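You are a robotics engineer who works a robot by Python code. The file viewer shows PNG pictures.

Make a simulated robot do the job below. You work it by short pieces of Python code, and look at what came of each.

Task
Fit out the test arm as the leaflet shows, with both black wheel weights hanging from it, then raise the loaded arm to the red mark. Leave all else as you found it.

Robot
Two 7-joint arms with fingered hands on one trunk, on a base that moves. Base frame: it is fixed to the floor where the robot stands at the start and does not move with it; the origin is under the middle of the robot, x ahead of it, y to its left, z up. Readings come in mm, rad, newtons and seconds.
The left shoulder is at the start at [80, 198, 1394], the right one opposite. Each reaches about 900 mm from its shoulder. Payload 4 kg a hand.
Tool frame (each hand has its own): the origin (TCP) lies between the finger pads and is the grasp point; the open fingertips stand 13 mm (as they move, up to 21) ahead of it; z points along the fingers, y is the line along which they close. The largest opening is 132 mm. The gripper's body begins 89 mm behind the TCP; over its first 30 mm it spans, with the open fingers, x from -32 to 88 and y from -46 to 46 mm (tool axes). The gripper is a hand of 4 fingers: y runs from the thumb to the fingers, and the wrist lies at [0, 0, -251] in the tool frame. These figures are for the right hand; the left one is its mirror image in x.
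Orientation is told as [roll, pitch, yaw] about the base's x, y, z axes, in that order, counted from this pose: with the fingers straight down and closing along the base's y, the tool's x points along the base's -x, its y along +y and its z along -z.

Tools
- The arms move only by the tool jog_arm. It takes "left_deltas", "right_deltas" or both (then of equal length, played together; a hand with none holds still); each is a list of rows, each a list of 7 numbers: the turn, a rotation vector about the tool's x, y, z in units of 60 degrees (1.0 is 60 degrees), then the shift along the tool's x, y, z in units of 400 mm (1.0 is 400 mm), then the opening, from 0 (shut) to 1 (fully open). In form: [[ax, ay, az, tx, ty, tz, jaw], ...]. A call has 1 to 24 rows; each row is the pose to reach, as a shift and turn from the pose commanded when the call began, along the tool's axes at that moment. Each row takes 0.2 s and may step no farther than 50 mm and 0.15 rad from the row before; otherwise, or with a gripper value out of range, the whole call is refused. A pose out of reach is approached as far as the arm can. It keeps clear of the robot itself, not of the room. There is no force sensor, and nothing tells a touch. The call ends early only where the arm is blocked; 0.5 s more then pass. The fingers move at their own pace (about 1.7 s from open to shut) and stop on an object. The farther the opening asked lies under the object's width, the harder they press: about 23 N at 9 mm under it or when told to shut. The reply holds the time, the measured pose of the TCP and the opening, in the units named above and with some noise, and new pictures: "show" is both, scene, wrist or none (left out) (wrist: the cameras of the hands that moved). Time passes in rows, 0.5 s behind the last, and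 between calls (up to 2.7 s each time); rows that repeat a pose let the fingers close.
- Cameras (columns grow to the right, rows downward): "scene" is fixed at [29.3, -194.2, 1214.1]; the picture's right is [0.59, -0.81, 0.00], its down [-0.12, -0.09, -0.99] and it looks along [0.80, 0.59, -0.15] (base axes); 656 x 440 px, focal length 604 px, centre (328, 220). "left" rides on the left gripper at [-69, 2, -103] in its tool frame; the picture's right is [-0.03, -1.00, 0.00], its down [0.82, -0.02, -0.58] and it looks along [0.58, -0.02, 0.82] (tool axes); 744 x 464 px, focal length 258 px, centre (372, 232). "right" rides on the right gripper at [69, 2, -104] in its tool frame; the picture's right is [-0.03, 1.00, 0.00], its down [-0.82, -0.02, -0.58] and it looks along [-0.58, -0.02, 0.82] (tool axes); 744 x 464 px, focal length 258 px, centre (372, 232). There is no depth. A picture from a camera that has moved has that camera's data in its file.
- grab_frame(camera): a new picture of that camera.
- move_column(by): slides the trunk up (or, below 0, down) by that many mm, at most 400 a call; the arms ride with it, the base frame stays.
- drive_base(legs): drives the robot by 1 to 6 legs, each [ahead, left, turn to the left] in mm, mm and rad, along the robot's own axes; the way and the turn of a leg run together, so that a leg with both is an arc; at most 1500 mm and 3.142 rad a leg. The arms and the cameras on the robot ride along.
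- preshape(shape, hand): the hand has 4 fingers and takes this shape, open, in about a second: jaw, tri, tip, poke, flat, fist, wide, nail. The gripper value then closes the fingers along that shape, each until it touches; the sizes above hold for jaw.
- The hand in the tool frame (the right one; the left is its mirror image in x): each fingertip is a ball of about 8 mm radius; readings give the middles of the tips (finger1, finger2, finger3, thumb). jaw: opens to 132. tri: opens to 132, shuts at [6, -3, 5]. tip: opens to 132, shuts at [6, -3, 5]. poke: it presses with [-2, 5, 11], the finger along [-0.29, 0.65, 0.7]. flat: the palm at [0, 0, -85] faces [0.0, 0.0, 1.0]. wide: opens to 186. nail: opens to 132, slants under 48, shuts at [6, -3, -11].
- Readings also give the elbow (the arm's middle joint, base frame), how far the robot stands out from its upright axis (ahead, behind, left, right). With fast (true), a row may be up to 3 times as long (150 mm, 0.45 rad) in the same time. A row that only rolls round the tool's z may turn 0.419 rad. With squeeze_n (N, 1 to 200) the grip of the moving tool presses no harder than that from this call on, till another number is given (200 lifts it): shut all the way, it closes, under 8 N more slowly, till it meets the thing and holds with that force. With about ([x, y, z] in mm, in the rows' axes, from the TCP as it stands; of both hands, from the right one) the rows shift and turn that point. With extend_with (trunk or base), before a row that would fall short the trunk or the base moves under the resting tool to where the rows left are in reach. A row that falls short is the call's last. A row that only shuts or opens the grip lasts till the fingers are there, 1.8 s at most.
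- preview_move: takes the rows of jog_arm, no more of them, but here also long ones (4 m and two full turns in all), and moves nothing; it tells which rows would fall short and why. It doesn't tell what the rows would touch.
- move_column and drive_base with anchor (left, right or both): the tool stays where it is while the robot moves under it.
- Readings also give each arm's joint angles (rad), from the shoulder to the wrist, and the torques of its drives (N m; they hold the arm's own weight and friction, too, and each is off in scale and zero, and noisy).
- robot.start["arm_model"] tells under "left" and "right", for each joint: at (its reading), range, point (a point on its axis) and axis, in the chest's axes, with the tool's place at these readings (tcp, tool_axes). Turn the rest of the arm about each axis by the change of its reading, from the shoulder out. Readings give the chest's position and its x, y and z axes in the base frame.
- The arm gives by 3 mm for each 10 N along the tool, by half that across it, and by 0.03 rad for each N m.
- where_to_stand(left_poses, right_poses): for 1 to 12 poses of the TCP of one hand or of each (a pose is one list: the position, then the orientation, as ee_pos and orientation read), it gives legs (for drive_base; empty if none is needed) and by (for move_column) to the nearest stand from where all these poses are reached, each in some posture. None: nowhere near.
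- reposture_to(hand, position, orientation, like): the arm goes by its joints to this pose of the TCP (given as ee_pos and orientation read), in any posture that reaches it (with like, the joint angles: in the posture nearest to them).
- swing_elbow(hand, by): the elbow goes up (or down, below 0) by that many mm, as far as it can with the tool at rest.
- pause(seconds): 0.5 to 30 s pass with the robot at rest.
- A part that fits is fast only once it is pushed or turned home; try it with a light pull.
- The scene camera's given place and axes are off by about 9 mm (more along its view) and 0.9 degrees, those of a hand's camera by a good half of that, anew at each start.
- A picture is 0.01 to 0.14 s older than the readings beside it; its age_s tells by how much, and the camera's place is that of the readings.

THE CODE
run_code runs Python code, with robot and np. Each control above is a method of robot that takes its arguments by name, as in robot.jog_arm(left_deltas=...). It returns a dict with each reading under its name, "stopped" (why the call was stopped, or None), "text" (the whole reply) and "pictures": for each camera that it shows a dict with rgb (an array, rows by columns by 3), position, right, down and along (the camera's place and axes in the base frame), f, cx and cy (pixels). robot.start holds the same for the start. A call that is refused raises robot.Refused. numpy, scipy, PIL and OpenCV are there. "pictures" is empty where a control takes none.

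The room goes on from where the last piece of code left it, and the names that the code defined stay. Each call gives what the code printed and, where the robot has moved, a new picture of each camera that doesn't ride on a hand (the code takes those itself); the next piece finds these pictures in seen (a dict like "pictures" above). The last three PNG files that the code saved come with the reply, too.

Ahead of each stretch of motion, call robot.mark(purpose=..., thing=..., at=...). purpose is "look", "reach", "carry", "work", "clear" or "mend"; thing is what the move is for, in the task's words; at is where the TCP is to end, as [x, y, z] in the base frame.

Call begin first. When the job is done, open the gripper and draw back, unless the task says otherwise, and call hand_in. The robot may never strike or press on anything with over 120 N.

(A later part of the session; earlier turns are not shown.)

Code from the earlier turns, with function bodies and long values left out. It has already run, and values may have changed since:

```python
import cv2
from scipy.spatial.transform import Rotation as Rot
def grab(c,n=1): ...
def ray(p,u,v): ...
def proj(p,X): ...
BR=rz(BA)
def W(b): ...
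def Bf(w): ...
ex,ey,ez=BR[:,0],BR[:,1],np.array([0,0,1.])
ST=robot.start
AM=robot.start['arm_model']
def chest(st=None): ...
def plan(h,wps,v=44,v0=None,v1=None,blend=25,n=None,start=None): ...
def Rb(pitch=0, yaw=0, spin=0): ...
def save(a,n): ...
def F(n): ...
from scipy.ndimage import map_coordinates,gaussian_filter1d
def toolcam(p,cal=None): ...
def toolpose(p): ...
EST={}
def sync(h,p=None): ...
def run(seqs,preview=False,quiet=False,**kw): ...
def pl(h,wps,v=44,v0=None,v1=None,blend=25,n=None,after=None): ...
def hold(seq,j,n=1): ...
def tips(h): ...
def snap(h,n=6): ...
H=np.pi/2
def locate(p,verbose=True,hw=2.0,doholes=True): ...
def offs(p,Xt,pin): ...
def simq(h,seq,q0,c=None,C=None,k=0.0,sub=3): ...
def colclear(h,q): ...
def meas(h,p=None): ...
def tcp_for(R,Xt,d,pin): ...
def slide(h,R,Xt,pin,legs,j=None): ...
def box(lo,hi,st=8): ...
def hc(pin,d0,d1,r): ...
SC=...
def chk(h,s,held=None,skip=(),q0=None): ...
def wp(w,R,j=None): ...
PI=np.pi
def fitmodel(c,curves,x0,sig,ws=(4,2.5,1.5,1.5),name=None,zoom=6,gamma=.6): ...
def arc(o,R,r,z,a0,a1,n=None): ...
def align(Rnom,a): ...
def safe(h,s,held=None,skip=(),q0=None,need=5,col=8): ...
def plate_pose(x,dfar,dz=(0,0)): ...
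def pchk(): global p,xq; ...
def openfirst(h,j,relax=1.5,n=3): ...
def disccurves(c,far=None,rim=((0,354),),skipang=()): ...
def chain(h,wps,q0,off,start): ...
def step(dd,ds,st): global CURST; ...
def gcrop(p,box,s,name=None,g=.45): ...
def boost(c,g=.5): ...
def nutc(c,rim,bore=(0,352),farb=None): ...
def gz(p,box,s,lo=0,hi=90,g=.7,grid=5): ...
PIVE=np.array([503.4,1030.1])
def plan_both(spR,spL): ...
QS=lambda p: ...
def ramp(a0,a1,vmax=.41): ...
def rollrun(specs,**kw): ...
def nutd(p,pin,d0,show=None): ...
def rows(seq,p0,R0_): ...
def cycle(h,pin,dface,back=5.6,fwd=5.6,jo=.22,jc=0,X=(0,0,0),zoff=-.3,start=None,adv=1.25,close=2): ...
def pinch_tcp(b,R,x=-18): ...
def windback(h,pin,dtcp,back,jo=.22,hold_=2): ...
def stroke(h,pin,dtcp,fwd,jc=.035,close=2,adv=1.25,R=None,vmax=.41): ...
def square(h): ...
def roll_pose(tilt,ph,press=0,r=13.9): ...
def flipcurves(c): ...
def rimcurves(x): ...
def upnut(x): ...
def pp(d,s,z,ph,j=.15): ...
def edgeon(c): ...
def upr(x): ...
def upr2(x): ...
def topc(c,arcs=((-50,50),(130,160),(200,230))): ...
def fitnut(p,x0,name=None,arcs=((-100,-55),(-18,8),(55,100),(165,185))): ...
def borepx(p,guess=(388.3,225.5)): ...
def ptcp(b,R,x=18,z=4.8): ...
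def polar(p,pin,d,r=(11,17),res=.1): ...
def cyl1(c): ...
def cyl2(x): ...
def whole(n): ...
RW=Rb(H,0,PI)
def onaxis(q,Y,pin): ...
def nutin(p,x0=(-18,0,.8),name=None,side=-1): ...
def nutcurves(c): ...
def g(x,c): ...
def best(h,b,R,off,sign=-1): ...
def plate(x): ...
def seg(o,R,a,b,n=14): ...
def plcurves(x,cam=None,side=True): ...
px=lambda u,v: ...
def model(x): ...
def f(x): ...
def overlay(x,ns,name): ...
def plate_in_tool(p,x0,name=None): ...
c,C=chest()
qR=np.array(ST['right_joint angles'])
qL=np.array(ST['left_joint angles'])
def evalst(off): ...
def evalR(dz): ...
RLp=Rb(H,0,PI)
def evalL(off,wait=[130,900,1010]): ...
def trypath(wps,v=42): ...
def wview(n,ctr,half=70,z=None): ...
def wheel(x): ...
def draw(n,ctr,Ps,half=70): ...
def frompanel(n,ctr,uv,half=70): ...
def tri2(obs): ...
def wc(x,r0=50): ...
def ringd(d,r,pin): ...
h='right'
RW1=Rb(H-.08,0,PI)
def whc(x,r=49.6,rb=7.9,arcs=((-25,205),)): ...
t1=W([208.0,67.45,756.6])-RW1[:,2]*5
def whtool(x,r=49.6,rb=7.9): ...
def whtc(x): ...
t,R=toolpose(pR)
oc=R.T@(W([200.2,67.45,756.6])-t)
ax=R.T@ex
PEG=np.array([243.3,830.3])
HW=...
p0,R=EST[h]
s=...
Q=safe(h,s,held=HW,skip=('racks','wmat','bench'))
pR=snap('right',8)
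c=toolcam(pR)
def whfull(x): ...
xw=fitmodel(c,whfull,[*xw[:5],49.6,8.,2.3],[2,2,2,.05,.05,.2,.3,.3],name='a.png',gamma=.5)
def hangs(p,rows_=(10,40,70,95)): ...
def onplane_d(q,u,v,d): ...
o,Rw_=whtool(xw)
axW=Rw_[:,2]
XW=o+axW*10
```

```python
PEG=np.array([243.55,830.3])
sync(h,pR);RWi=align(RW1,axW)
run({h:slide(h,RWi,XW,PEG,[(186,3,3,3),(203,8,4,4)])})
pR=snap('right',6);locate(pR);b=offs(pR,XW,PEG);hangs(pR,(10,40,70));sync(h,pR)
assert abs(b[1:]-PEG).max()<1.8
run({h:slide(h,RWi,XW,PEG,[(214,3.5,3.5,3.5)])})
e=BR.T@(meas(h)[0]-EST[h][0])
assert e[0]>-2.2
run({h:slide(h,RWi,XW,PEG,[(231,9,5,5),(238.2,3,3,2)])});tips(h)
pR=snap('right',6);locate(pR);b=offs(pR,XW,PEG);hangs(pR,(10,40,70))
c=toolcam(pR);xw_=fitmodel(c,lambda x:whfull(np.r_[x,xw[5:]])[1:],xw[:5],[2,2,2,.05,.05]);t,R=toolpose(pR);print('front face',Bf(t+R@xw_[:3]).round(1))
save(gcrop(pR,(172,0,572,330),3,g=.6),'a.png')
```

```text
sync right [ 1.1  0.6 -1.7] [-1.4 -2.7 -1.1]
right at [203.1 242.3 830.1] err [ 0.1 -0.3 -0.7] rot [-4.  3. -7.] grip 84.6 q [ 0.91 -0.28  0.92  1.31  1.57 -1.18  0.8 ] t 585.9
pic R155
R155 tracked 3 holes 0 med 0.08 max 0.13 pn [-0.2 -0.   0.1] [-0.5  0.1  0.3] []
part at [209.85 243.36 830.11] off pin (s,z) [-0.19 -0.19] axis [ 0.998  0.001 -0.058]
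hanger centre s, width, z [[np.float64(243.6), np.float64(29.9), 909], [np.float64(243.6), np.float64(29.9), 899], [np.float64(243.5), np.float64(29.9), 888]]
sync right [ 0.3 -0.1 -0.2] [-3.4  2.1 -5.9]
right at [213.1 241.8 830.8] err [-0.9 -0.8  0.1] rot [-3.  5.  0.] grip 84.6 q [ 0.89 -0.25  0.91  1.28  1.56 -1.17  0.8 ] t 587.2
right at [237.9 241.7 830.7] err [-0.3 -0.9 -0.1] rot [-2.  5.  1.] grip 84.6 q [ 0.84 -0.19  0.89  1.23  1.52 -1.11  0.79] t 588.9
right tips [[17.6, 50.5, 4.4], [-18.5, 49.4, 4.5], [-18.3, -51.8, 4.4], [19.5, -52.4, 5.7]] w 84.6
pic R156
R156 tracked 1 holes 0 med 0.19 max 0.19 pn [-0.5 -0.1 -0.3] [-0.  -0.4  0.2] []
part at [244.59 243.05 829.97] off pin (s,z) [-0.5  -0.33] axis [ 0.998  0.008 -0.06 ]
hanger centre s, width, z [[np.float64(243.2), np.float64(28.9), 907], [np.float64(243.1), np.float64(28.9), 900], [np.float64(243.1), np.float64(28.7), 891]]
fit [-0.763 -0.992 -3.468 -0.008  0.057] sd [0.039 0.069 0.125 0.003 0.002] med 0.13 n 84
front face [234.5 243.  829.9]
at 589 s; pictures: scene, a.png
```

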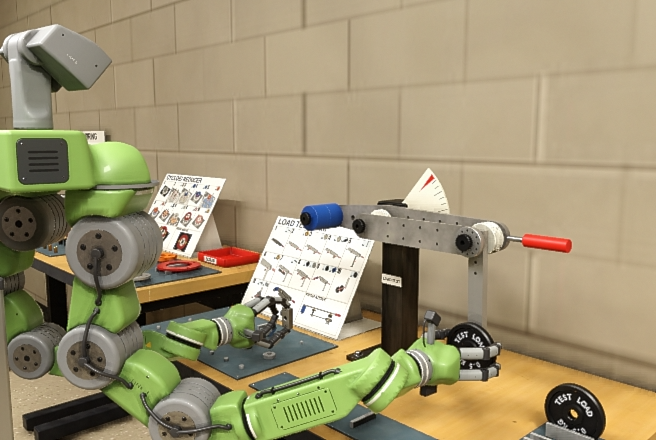

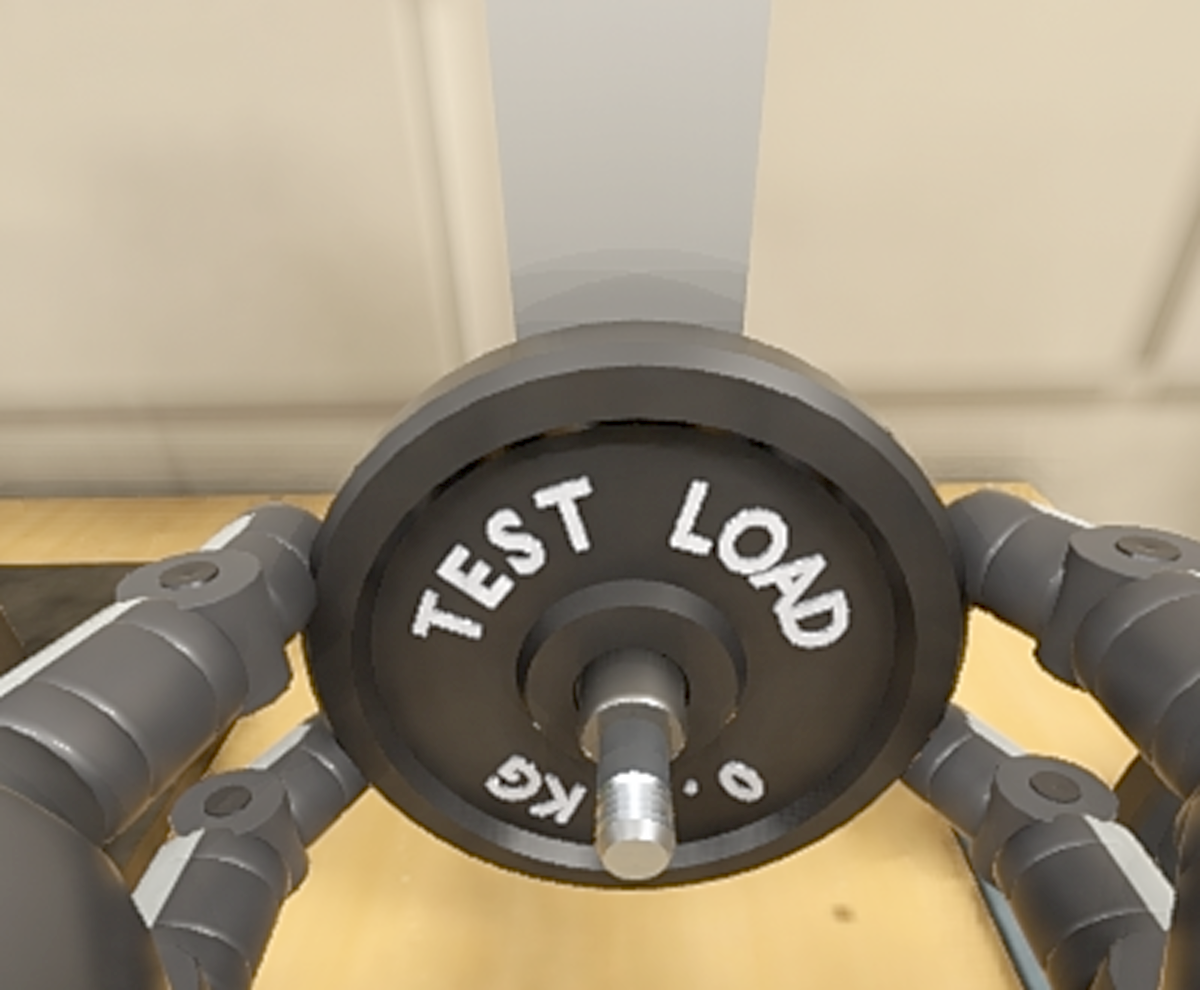

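```python
q=F('R156')
def pegfit(p,x0,name=None):
    q=F(p['name'])
    def cur(x):
        o=W(x[:3]);R=BR@Rot.from_rotvec([0,x[3],0]).as_matrix()@np.array([[0,0,1],[1,0,0],[0,1,0.]])  # o: shoulder centre
        return [(arc(o,R,7,1,20,160,14),0),(arc(o,R,6,0,20,160,14),0),(arc(o,R,x[5],-x[4],0,350,24),0),(seg(o,R,[7,0,2],[7,0,7],5),0),(seg(o,R,[-7,0,2],[-7,0,7],5),0),(seg(o,R,[x[6],0,-16],[x[6],0,-3],8),0),(seg(o,R,[-x[6],0,-16],[-x[6],0,-3],8),0)]
    return fitmodel(q,cur,x0,[4,1,1,.02,1,.3,.3],ws=(5,3,2,1.5),name=name,zoom=12,gamma=.8)
im=gcrop(q,(352,205,412,300),10,g=.8)
for d,r,col in [(219.5,6,(255,0,0)),(199.5,4,(255,0,0)),(225.5,6,(0,255,0)),(205.5,4,(0,255,0))]:
    for p_ in proj(q,ringd(d,r,[243.1,830.3])): cv2.circle(im,tuple(((p_-[352,205]+.5)*10).astype(int).tolist()),2,col,-1)
save(im,'a.png')
```

```text
at 589 s; pictures: a.png
```

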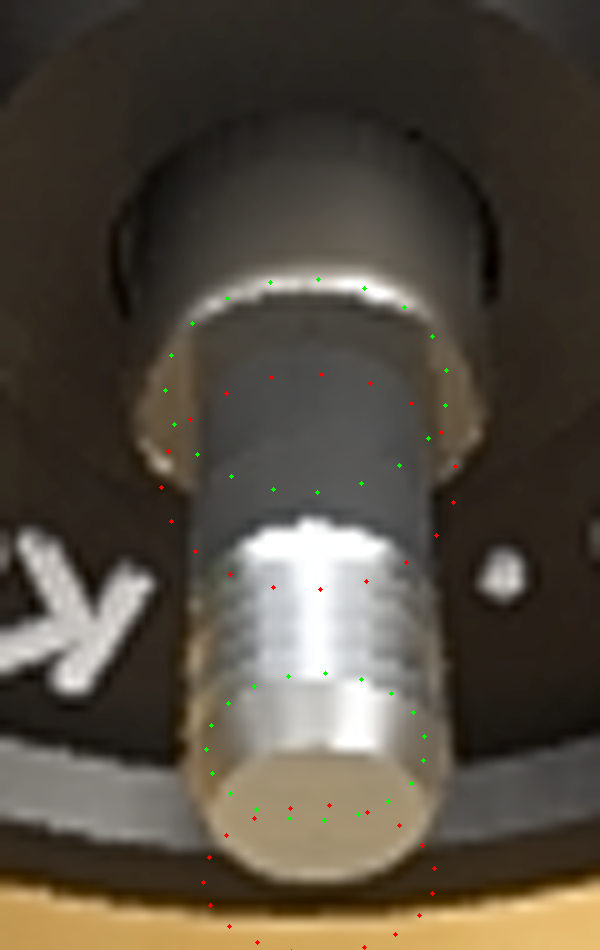

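```python
robot.mark(purpose='work',thing='push the first wheel weight home against the hanger',at=W([245,*PEG]).tolist())
def pegview(p,name='a.png'):
    q=F(p['name']);u=proj(q,W([220,*PEG]));x0,y0=int(u[0]-30),int(u[1]-45);im=gcrop(q,(x0,y0,x0+60,y0+95),10,g=.8);save(im,name);return x0,y0
for d_ in (242,245.5):
    run({h:slide(h,RWi,XW,PEG-[0,.2],[(d_,2,2,2)])})
    pR=snap('right',6);locate(pR);hangs(pR,(10,40,70));print(ST['right_joint torques'])
    e=BR.T@(meas(h)[0]-EST[h][0])
    if e[0]<-1.8: break
c=toolcam(pR);xw_=fitmodel(c,lambda x:whfull(np.r_[x,xw[5:]])[1:],xw[:5],[2,2,2,.05,.05]);t,R=toolpose(pR);print('front face',Bf(t+R@xw_[:3]).round(1))
save(np.hstack([gcrop(R156,(342,195,422,320),7,g=.8),gcrop(pR,(342,195,422,320),7,g=.8)]),'a.png')
```

```text
right at [240.8 241.7 830.6] err [-1.2 -0.9 -0. ] rot [-3.  4.  2.] grip 84.6 q [ 0.84 -0.18  0.88  1.22  1.52 -1.1   0.78] t 589.8
pic R157
R157 tracked 1 holes 0 med 0.09 max 0.09 pn [-0.  -0.3  0.1] [0.2 0.  0.1] []
hanger centre s, width, z [[np.float64(243.4), np.float64(29.0), 908], [np.float64(243.3), np.float64(28.9), 900], [np.float64(243.4), np.float64(28.8), 892]]
[-0.14, 14.87, 15.78, 9.45, 1.74, 1.73, 0.22]
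right at [244.2 241.8 831.6] err [-1.3 -0.8  1. ] rot [-3.  0.  0.] grip 84.5 q [ 0.83 -0.17  0.88  1.21  1.52 -1.09  0.78] t 590.7
pic R158
R158 tracked 1 holes 0 med 0.12 max 0.12 pn [ 0.3 -0.1  0.2] [ 0.1  0.3 -0. ] []
hanger centre s, width, z [[np.float64(243.6), np.float64(28.6), 908], [np.float64(243.5), np.float64(28.4), 901], [np.float64(243.6), np.float64(28.4), 893]]
[-0.59, 15.4, 17.0, 10.36, 1.79, 1.69, 0.23]
fit [-1.058 -1.02  -3.607 -0.007  0.073] sd [0.041 0.067 0.132 0.003 0.002] med 0.13 n 83
front face [240.  243.2 830.8]
at 591 s; pictures: scene, a.png
```

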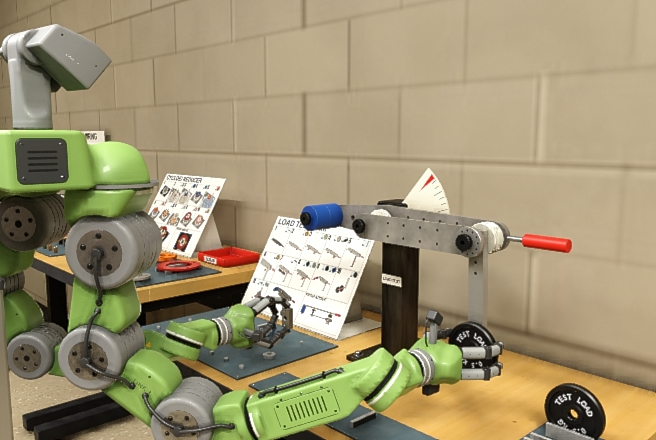

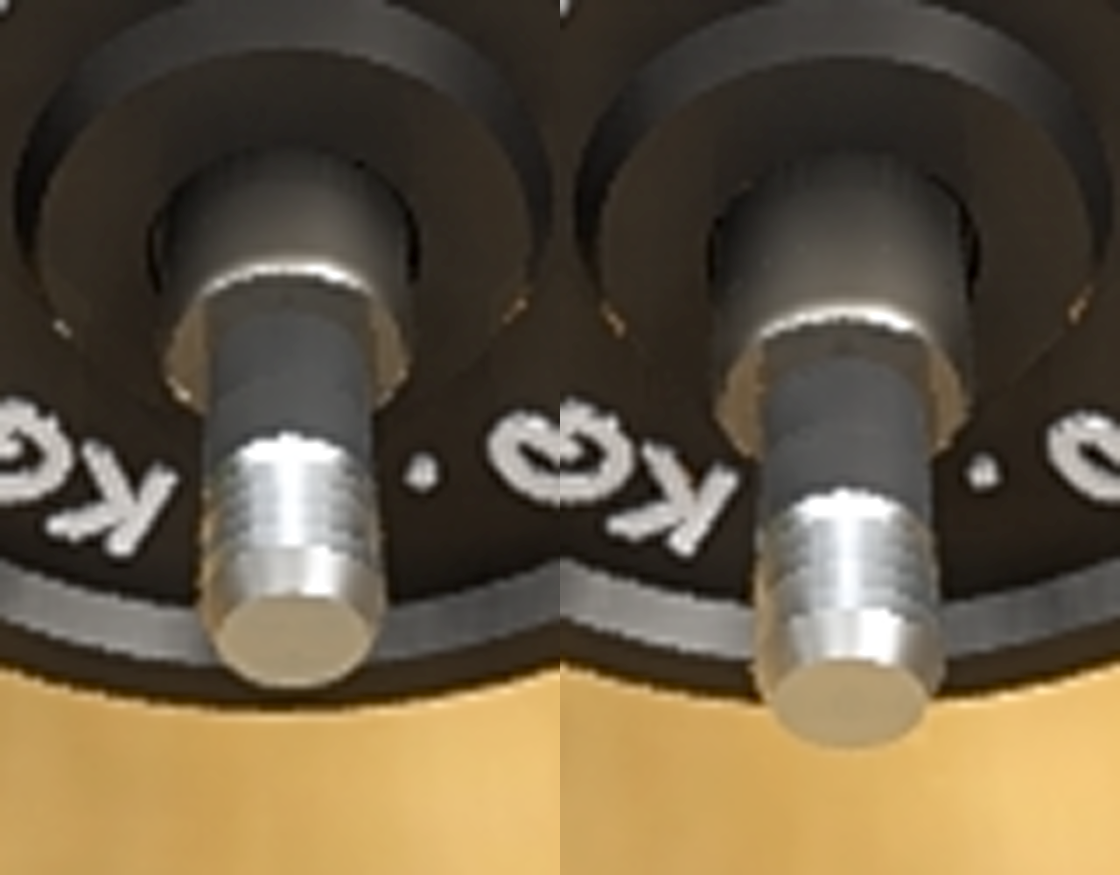

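```python
SC['hangerOn']=np.vstack([box([247,228,811],[270,258,1048]),hc(PEG,199.5,247,7)]);SC['wOn']=hc(PEG,236,254,49.7)
RW2=Rb(H-.15,0,PI);t2=W([283.3,66.7,762.4])-RW2[:,2]*5
p0,R=EST[h]
s=[(p0-ex*1.5,R,.88),(p0-ex*2.5,R,.88),(p0-ex*2.5,R,.88)]
s=pl(h,[(W([186,*PEG]),R,.88)],v=20,v0=6,v1=18,after=s)
s=pl(h,[(W([176,215,828]),R,.88),(W([182,110,805]),Rb(H-.12,0,PI),.9),(t2-ex*58+[0,0,12],RW2,.9),(t2-ex*28+[0,0,2],RW2,.9)],v=30,v0=16,v1=6,after=s,blend=18)
Q=safe(h,s,skip=('wOn',));chk(h,s[3:],q0=Q[2,:7]);s2=pl(h,[(t2,RW2,.86)],v=10,v1=3,after=s);chk(h,s2[len(s):],q0=Q[-1,:7])
robot.mark(purpose='reach',thing='second black wheel weight',at=t2.tolist())
run({h:s})
pR=snap('right',8);locate(pR);q=F(pR['name'])
xw2=fitmodel(q,lambda x:whc(np.r_[x,0,0]),[275.8,66.7,756.4],[1.5,1.5,1],name='a.png',gamma=.5)
save(gcrop(pR,(0,0,744,464),1.8,g=.6),'b.png')
```

```text
right check: column 42.0 end q [ 1.02  0.57  0.42  0.58  1.74 -1.23  0.42] margins [0.78 0.84 0.74 0.55 1.13 1.5  2.2 ] miss 0.0 min|q6| 1.08
  near: {'hangerOn': (7, 'finger', 9), 'w2': (21, 'finger', 16), 'racks': (15, 'finger', 16)} of 17
right check: column 42.0 end q [ 1.02  0.57  0.42  0.58  1.74 -1.23  0.42] margins [0.78 0.84 0.74 0.55 1.13 1.5  2.2 ] miss 0.0 min|q6| 1.09
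  near: {'wOn': (10, 'finger', 0), 'hangerOn': (7, 'finger', 6), 'w2': (21, 'finger', 13), 'racks': (15, 'finger', 13)} of 14
right check: column 179.0 end q [ 0.98  0.69  0.32  0.5   1.75 -1.17  0.35] margins [0.85 1.48 0.78 0.47 1.12 1.64 2.59] miss 0.0 min|q6| 1.17
  near: {'w2': (8, 'finger', 3), 'racks': (12, 'finger', 3)} of 5
right at [249.8  66.1 767.2] err [-0.6 -0.6  2. ] rot [ 0. -0.  1.] grip 118.8 q [ 1.03  0.56  0.43  0.59  1.74 -1.24  0.43] t 594.6
pic R159
R159 tracked 2 holes 0 med 0.26 max 0.29 pn [0.2 0.  1.5] [ 0.5  0.4 -0.1] []
fit [274.445  67.296 756.878] sd [0.195 0.075 0.088] med 0.24 n 66
at 595 s; pictures: scene, a.png, b.png
```

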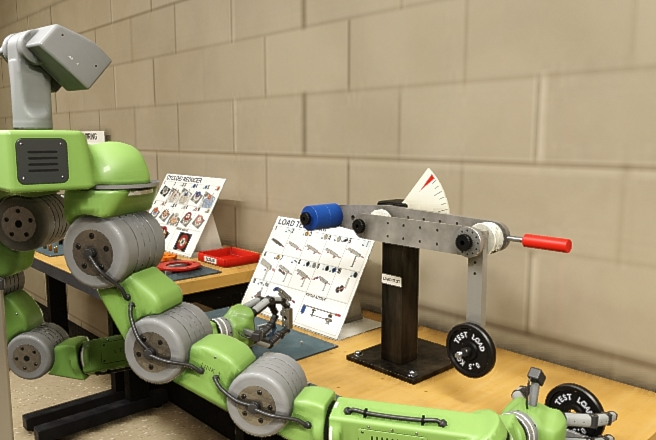

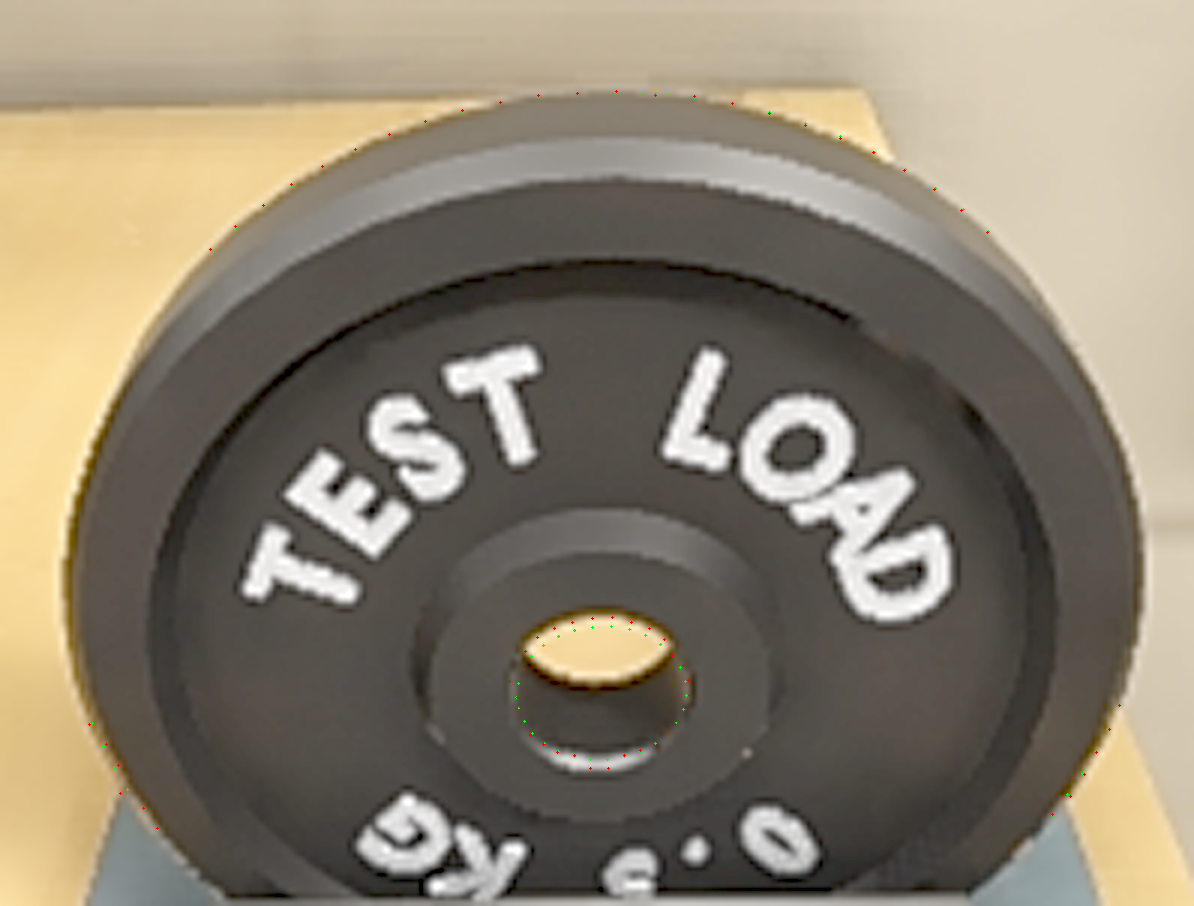

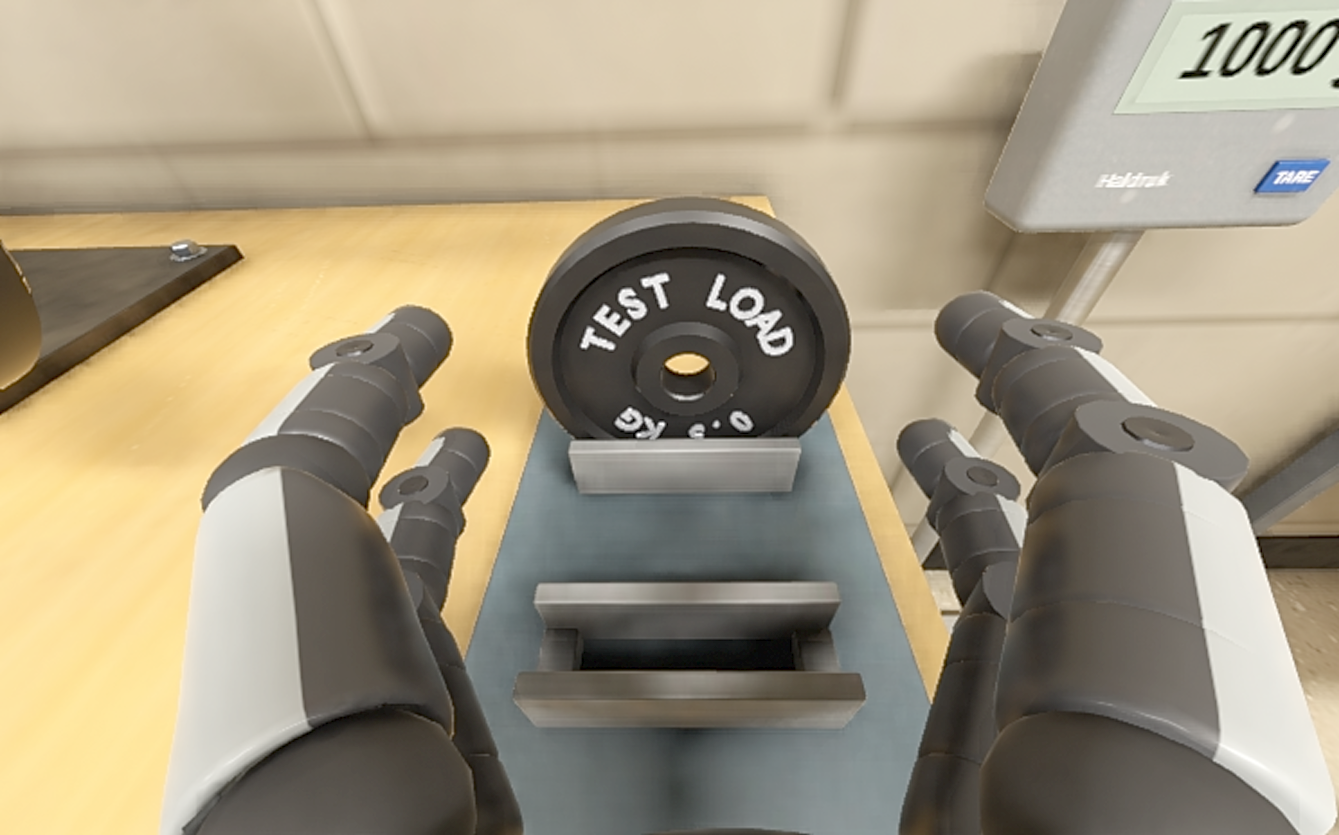

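```python
sync(h,pR)
t2=W([282.3,67.2,760.2])-RW2[:,2]*5
s=pl(h,[(t2,RW2,.86)],v=10,v1=3);safe(h,s);s=hold(s,.86);s=hold(s,.72);s=hold(s,0,3)
run({h:s});tips(h)
p0,R=EST[h]
robot.mark(purpose='carry',thing='second black wheel weight onto the hanger peg',at=W([230,*PEG]).tolist())
run({h:pl(h,[(p0+[0,0,38],R,0)],v=9,v0=3,v1=10)});tips(h)
pR=snap('right',8);c=toolcam(pR)
xw2=fitmodel(c,lambda x:whfull(np.r_[x,xw[5:]]),[-3.8,-.5,-2.5,0,.12],[2,2,2,.05,.08],ws=(6,4,2.5,1.5,1.5),name='a.png',gamma=.5)
```

```text
sync right [-0.6  0.1  2. ] [0.7 0.8 3.1]
right check: column 179.0 end q [ 0.98  0.68  0.32  0.51  1.75 -1.17  0.34] margins [0.85 1.48 0.78 0.47 1.11 1.64 2.58] miss 0.0 min|q6| 1.17
  near: {'w2': (8, 'finger', 3), 'racks': (10, 'finger', 4)} of 5
right at [278.1  66.4 760. ] err [ 0.7 -0.8 -0.9] rot [-2. -1.  2.] grip 86.9 q [ 0.99  0.67  0.32  0.51  1.76 -1.18  0.34] t 597.9
right tips [[17.2, 50.5, 6.2], [-17.9, 52.6, 5.2], [-18.1, -52.5, 6.8], [18.1, -50.8, 6.5]] w 86.9
right at [278.8  67.3 799. ] err [1.4 0.1 0.1] rot [ 0. -1.  3.] grip 86.8 q [ 0.98  0.61  0.45  0.57  1.69 -1.2   0.49] t 600.2
right tips [[17.2, 50.5, 6.2], [-17.9, 52.6, 5.2], [-18.1, -52.5, 6.8], [18.1, -50.8, 6.5]] w 86.8
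pic R160
fit [-3.452 -0.616 -2.483 -0.01   0.123] sd [0.049 0.053 0.12  0.003 0.002] med 0.14 n 114
at 600 s; pictures: scene, a.png
```

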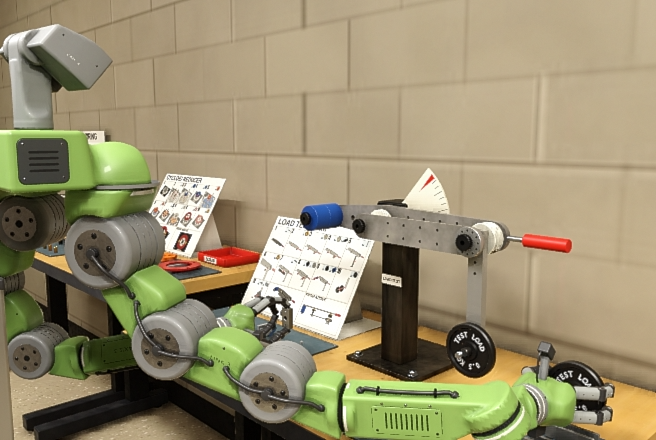

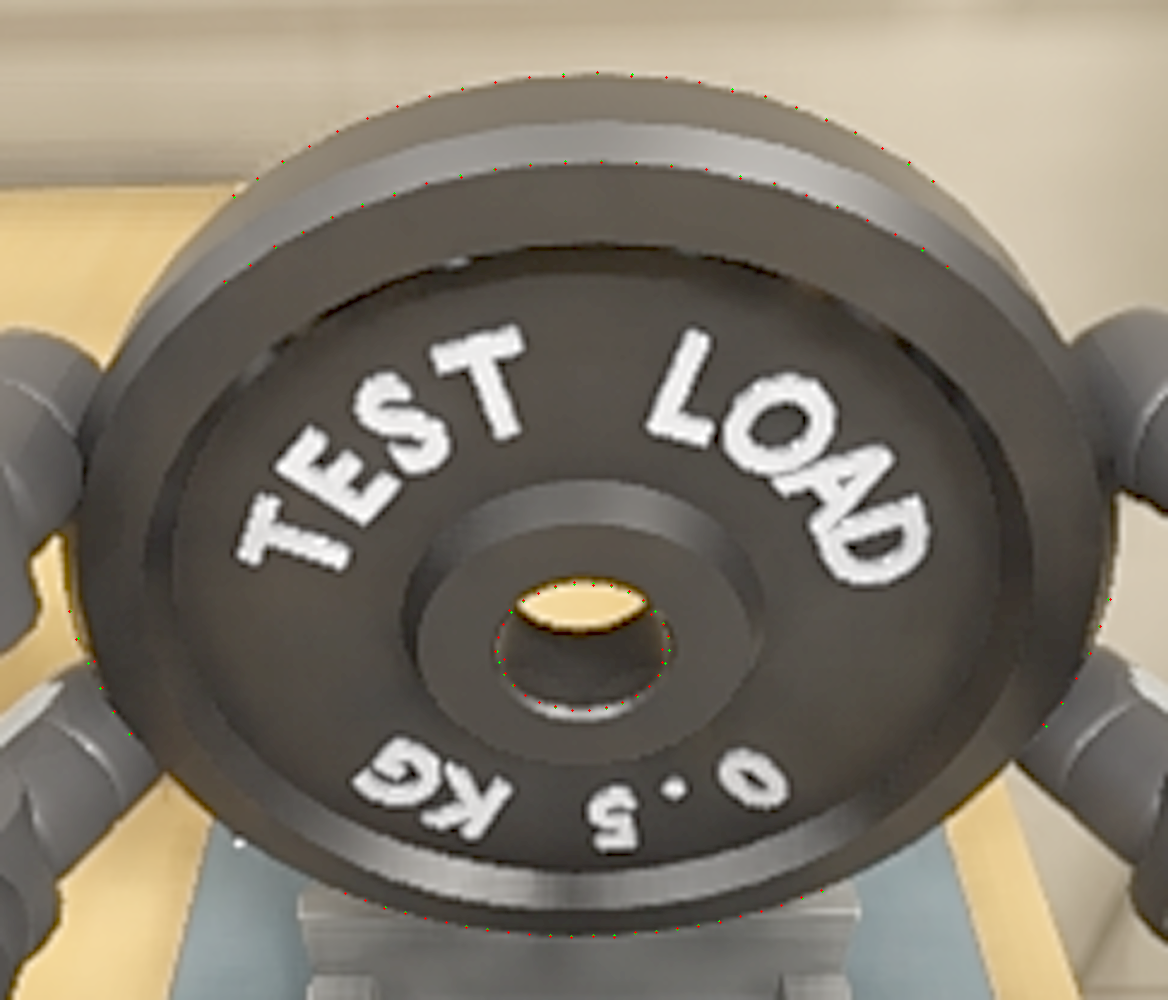

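```python
sc_=grab('scene',10)
q=dict(QS(sc_)) if callable(QS) else dict(QS,rgb=sc_['rgb'])
u=proj(q,W([225,*PEG]));print(u);x0,y0=int(u[0]-34),int(u[1]-34);im=gcrop(q,(x0,y0,x0+68,y0+68),14,g=.6)
for d,r,pin,col in [(199.5,4,PEG,(255,0,0)),(219.5,7,PEG,(255,0,0)),(233,47.3,PEG-[0,1],(255,0,0)),(239,47.3,PEG-[0,1.5],(0,255,0)),(205.5,4,PEG-[0,1.5],(0,255,0))]:
    t=np.linspace(0,2*PI,60 if r>20 else 14)
    for p_ in proj(q,np.array([W([d,pin[0]+r*np.cos(a),pin[1]+r*np.sin(a)]) for a in t])): cv2.circle(im,tuple(((p_-[x0,y0]+.5)*14).astype(int).tolist()),2,col,-1)
save(im,'a.png')
```

```text
[464.505 351.242]
at 600 s; pictures: a.png
```

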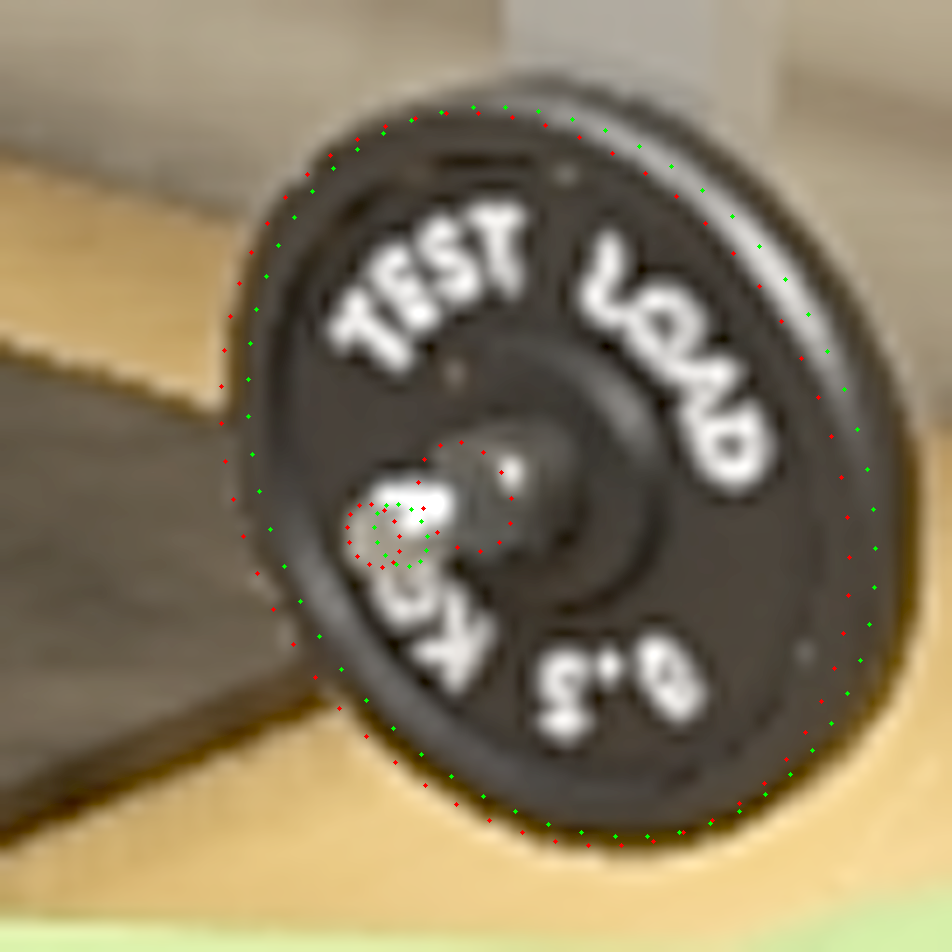

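```python
del SC['w2']
o,Rw_=whtool(xw2);axW=Rw_[:,2];XW=o+axW*10;PEG2=np.array([243.55,829.8])
RWi=align(RW2,axW);RWi=Rot.from_rotvec(ey*-.015).as_matrix()@RWi   # the loaded peg dips a little at its front
print((BR.T@RWi@axW).round(3))
HW2=[(x-3.4,y,z+.7-.12*(x-3.4),r) for x,y,z,r in HW]
p0,R=EST[h]
s=pl(h,[(W([255,69,815]),R,0),(W([195,95,830]),RWi,0),(W([176,150,833]),RWi,0),(tcp_for(RWi,XW,176,PEG2-[15,0]),RWi,0),(tcp_for(RWi,XW,181,PEG2),RWi,0)],v=28,v0=10,v1=5,blend=15)
Q=safe(h,s,held=HW2,need=4)
run({h:s});tips(h)
pR=snap('right',8);locate(pR);hangs(pR,(10,40,70))
c=toolcam(pR);xw2=fitmodel(c,lambda x:whfull(np.r_[x,xw[5:]])[1:],xw2,[2,2,2,.05,.05])
o,Rw_=whtool(xw2);axW=Rw_[:,2];XW=o+axW*10;offs(pR,XW,PEG2)
save(gcrop(pR,(172,0,572,330),3,g=.6),'a.png')
```

```text
[1.    0.    0.015]
right check: column 38.0 end q [ 0.95 -0.34  0.98  1.34  1.55 -1.28  0.89] margins [0.78 0.82 0.68 0.57 1.14 1.47 2.11] miss 0.0 min|q6| 1.22
  near: {'racks': (18, 'held', 0), 'hangerOn': (6, 'held', 11)} of 12
right at [181.4 242.4 831.7] err [ 0.4 -0.6 -1.1] rot [-3.  2. -1.] grip 86.7 q [ 0.96 -0.33  0.97  1.34  1.56 -1.28  0.88] t 603.2
right tips [[17.2, 50.5, 6.2], [-17.9, 52.6, 5.2], [-18.1, -52.5, 6.8], [18.1, -50.8, 6.5]] w 86.7
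pic R161
R161 tracked 4 holes 0 med 0.12 max 0.16 pn [-0.2 -0.8 -0.1] [ 0.7 -0.3 -0. ] []
hanger centre s, width, z [[np.float64(243.7), np.float64(30.0), 907], [np.float64(243.8), np.float64(29.9), 896], [np.float64(243.8), np.float64(29.8), 884]]
fit [-3.566 -0.609 -2.66  -0.006  0.122] sd [0.052 0.068 0.146 0.003 0.002] med 0.12 n 84
part at [188.62 243.31 828.7 ] off pin (s,z) [-0.24 -1.1 ] axis [ 0.994  0.009 -0.109]
at 603 s; pictures: scene, a.png
```

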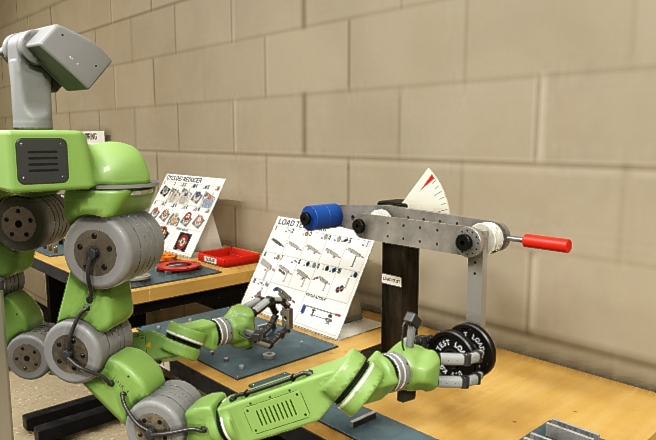

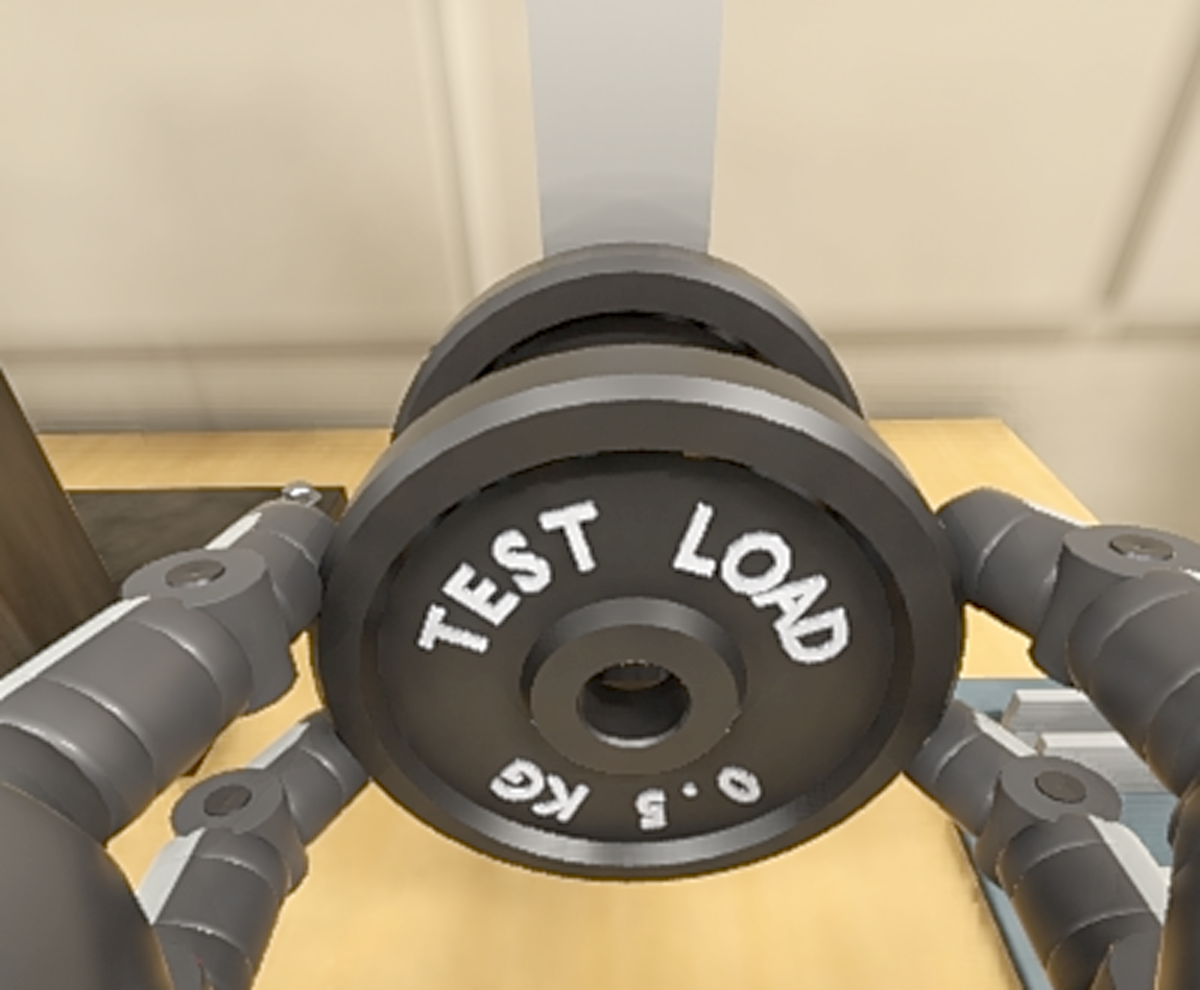

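```python
PEG=np.array([243.7,830.3]);sync(h,pR)
run({h:slide(h,RWi,XW,PEG,[(186,3,3,3),(203,8,4,4)])})
pR=snap('right',6);locate(pR);b=offs(pR,XW,PEG);hangs(pR,(10,40,70));sync(h,pR)
assert abs(b[1:]-PEG).max()<1.8
run({h:slide(h,RWi,XW,PEG,[(215,3.5,3.5,3.5)])})
pR=snap('right',6);locate(pR);hangs(pR,(10,40,70));a_=gcrop(pR,(332,195,432,320),6,g=.7)
e=BR.T@(meas(h)[0]-EST[h][0])
assert e[0]>-2.2
robot.mark(purpose='work',thing='push the second wheel weight home',at=W([229,*PEG]).tolist())
run({h:slide(h,RWi,XW,PEG+[0,.2],[(230,3.5,3.5,2)])});tips(h)
pR=snap('right',6);locate(pR);b=offs(pR,XW,PEG);hangs(pR,(10,40,70))
c=toolcam(pR);xw_=fitmodel(c,lambda x:whfull(np.r_[x,xw[5:]])[2:],xw2,[2,2,2,.05,.05]);t,R=toolpose(pR);print('front face',Bf(t+R@xw_[:3]).round(1))
save(np.hstack([a_,gcrop(pR,(332,195,432,320),6,g=.7)]),'a.png');save(gcrop(pR,(172,0,572,330),3,g=.6),'b.png')
```

```text
sync right [ 0.7 -0.3 -1. ] [-2.9  1.5 -0.3]
right at [203.8 243.7 833.9] err [0.8 0.6 0.4] rot [ 5. -3.  1.] grip 86.8 q [ 0.91 -0.28  0.96  1.3   1.52 -1.23  0.88] t 604.9
pic R162
R162 tracked 2 holes 0 med 0.25 max 0.30 pn [-0.6  0.9 -0.2] [-0.7 -0.  -0.2] []
part at [210.61 244.44 830.58] off pin (s,z) [0.74 0.28] axis [ 0.994  0.01  -0.106]
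hanger centre s, width, z [[np.float64(243.7), np.float64(29.8), 910], [np.float64(243.7), np.float64(29.9), 900], [np.float64(243.7), np.float64(29.9), 889]]
sync right [0.6 0.7 0.3] [ 5.2 -2.1 -0.1]
right at [215.3 243.  833.8] err [ 0.3 -0.1  0.4] rot [ 5. -2.  1.] grip 87.1 q [ 0.89 -0.25  0.95  1.27  1.5  -1.2   0.88] t 606.2
pic R163
R163 tracked 1 holes 0 med 0.16 max 0.16 pn [-0.8  0.4 -0.3] [ 0.  -0.2 -0.3] []
hanger centre s, width, z [[np.float64(243.8), np.float64(29.7), 909], [np.float64(243.8), np.float64(29.7), 900], [np.float64(243.8), np.float64(29.6), 890]]
right at [229.  241.  833.5] err [-1.  -2.  -0.1] rot [ 1. -2. -1.] grip 87.1 q [ 0.86 -0.22  0.94  1.24  1.48 -1.17  0.87] t 608.2
right tips [[17.7, 48.5, 5.9], [-17.9, 52.6, 5.2], [-18.1, -52.5, 6.8], [18.7, -51.3, 5.7]] w 87.1
pic R164
R164 tracked 2 holes 0 med 0.13 max 0.14 pn [1.  0.1 0.8] [-0.3  0.5  0.1] []
part at [236.11 242.35 830.39] off pin (s,z) [-1.35  0.09] axis [ 0.994  0.01  -0.107]
hanger centre s, width, z [[np.float64(242.6), np.float64(28.8), 910], [np.float64(242.6), np.float64(28.6), 902], [np.float64(242.5), np.float64(28.5), 893]]
fit [-4.144 -0.571 -2.535 -0.007  0.129] sd [0.085 0.082 0.183 0.003 0.003] med 0.13 n 60
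front face [226.2 242.3 829.7]
at 608 s; pictures: scene, a.png, b.png
```

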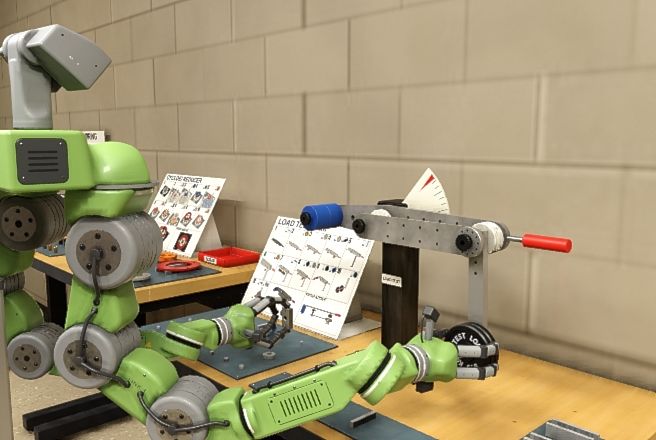

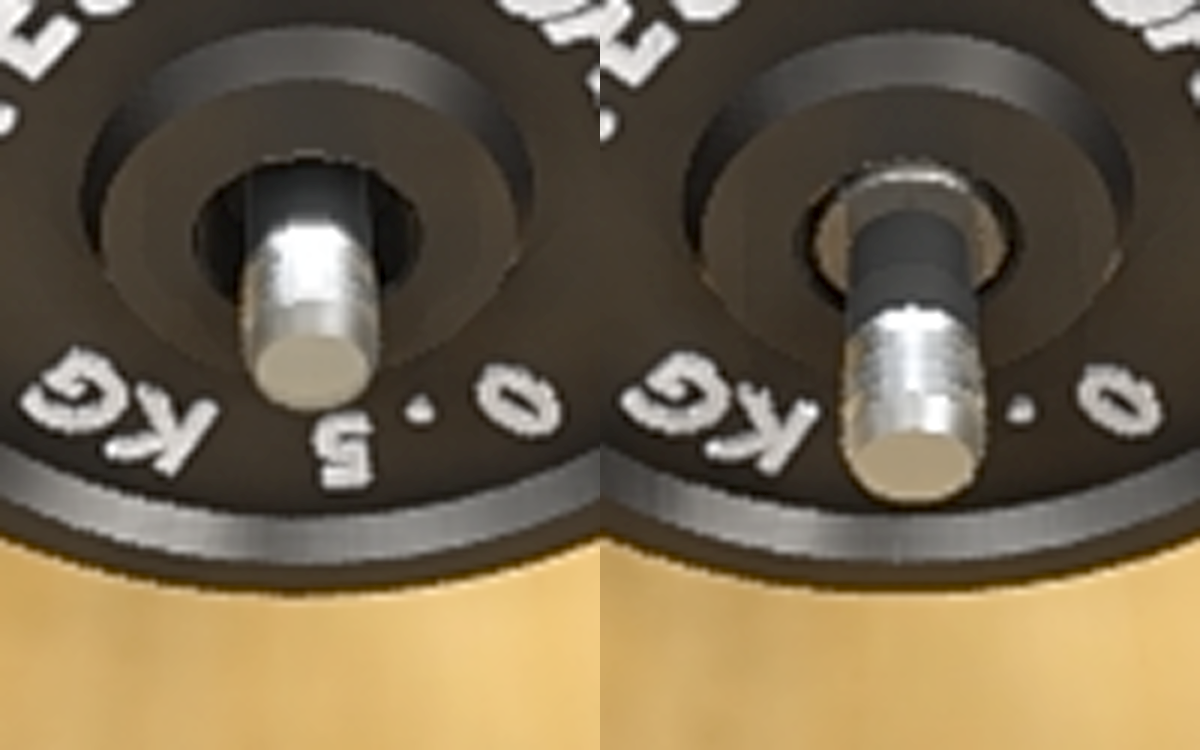

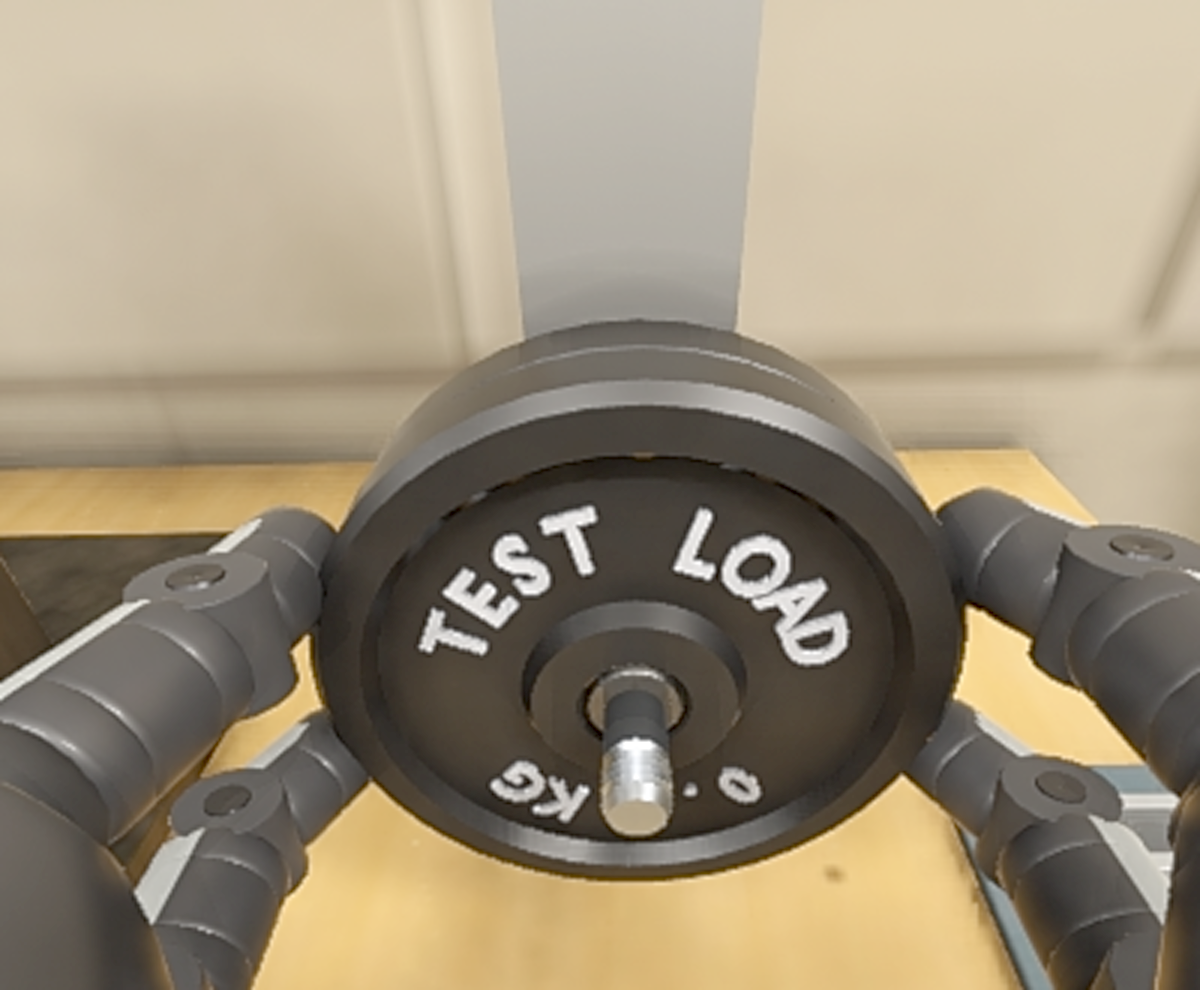

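```python
SC['wOn']=hc(PEG,219,248,49.7)
p0,R=EST[h];e1=p0-ex*3+ey*.8;e2=p0-ex*6+ey*1.4
s=[(e1,R,0),(e2,R,0),(e2,R,.88),(e2,R,.88),(e2,R,.88)]
s=pl(h,[(W([160,243.7,836]),RW,.88)],v=20,v0=6,v1=8,after=s)
safe(h,s,skip=('wOn',))
robot.mark(purpose='clear',thing='second black wheel weight',at=W([160,243.7,836]).tolist())
run({h:s})
pR=snap('right',10);locate(pR);hangs(pR,(10,40,70))
save(gcrop(pR,(222,0,542,300),3.5,g=.6),'a.png')
c,C=chest();qR=np.array(ST['right_joint angles']);qL=np.array(ST['left_joint angles'])
def armpose(th,rad=383,d=308):
    return np.array([d,PIVE[0]-rad*np.cos(th),PIVE[1]+rad*np.sin(th)])
def evalF(off,sp=3*PI/2):
    o=BR@np.array(off,float);c2=c+o;res={}
    q=qL;cur=(EST['left'][0]+o,EST['left'][1]);lim=np.array(AM['left']['range'])
    for nm,wps in [('Lpeg',[(W([170,243,848]),RLp,.2),(W([205,243,848]),RLp,.2)]),('wing',[(W([165,243,848]),RLp,.2),wp([40,560,930],Rb(.9,0,PI),.2),(W([248,851,760]),Rb(0,0,PI),.2),(W([248,851,725]),Rb(0,0,PI),.2)]),
                   ('back',[(W([248,851,770]),Rb(0,0,PI-.1),.2),wp([40,560,930],Rb(.9,0,1.9),.2),(W([160,243,830]),Rb(H,0,.6),.2),(W([185,243,830]),Rb(H,0,.55),.2)]),('Lturn',[(W([190,243,830]),Rb(H,0,.55+a),.2) for a in (1.5,3,4.5,5.7)])]:
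        s=plan('left',wps,start=cur);Q=simq('left',s,q,c2,C);q=Q[-1,:7];cur=s[-1][:2]
        res[nm]=(round(min(colclear('left',x) for x in Q)),round(Q[:,7].max()),np.minimum(Q[:,:6]-lim[:6,0],lim[:6,1]-Q[:,:6]).min().round(2).item(),Q[[0,-1],6].round(1).tolist())
    q=qR;cur=(EST['right'][0]+o,EST['right'][1]);lim=np.array(AM['right']['range'])
    for nm,wps in [('toH',[(W([250,120,1030]),Rb(H,0,sp),.5),(W([303,120,1030]),Rb(H,0,sp),.5)]),('raise',[(W(armpose(t,d=303)),Rb(H,0,sp-t),0) for t in (.2,.4,.6,.82)]),('off',[(W(armpose(.82,d=200)),Rb(H,0,sp-.82),.5)])]:
        s=plan('right',wps,start=cur);Q=simq('right',s,q,c2,C);q=Q[-1,:7];cur=s[-1][:2]
        res[nm]=(round(min(colclear('right',x) for x in Q)),round(Q[:,7].max()),np.minimum(Q[:,:6]-lim[:6,0],lim[:6,1]-Q[:,:6]).min().round(2).item(),Q[[0,-1],6].round(1).tolist())
    print(off,res)
for off in [(0,-230,60),(0,-260,60),(0,-260,110),(-20,-260,110),(0,-230,110),(0,-290,130)]: evalF(off)
```

```text
right check: column 33.0 end q [ 0.99 -0.37  0.92  1.39  1.69 -1.24  0.76] margins [0.87 0.78 0.71 1.18 1.17 1.63 2.13] miss 0.0 min|q6| 1.17
  near: {'hangerOn': (2, 'finger', 1)} of 11
Traceback (most recent call last):
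  File "code267", line 5, in <module>
    safe(h,s,skip=('wOn',))
    ~~~~^^^^^^^^^^^^^^^^^^^
  File "code83", line 5, in safe
    if bad or cl<col or Q[:,7].max()>3: raise RuntimeError(f'not run: {bad} column {cl:.0f} miss {Q[:,7].max():.1f}')
                                        ^^^^^^^^^^^^^^^^^^^^^^^^^^^^^^^^^^^^^^^^^^^^^^^^^^^^^^^^^^^^^^^^^^^^^^^^^^^^^
RuntimeError: not run: {'hangerOn': (2, 'finger', 1)} column 33 miss 0.0
at 608 s; pictures: none, as the robot has not moved
```

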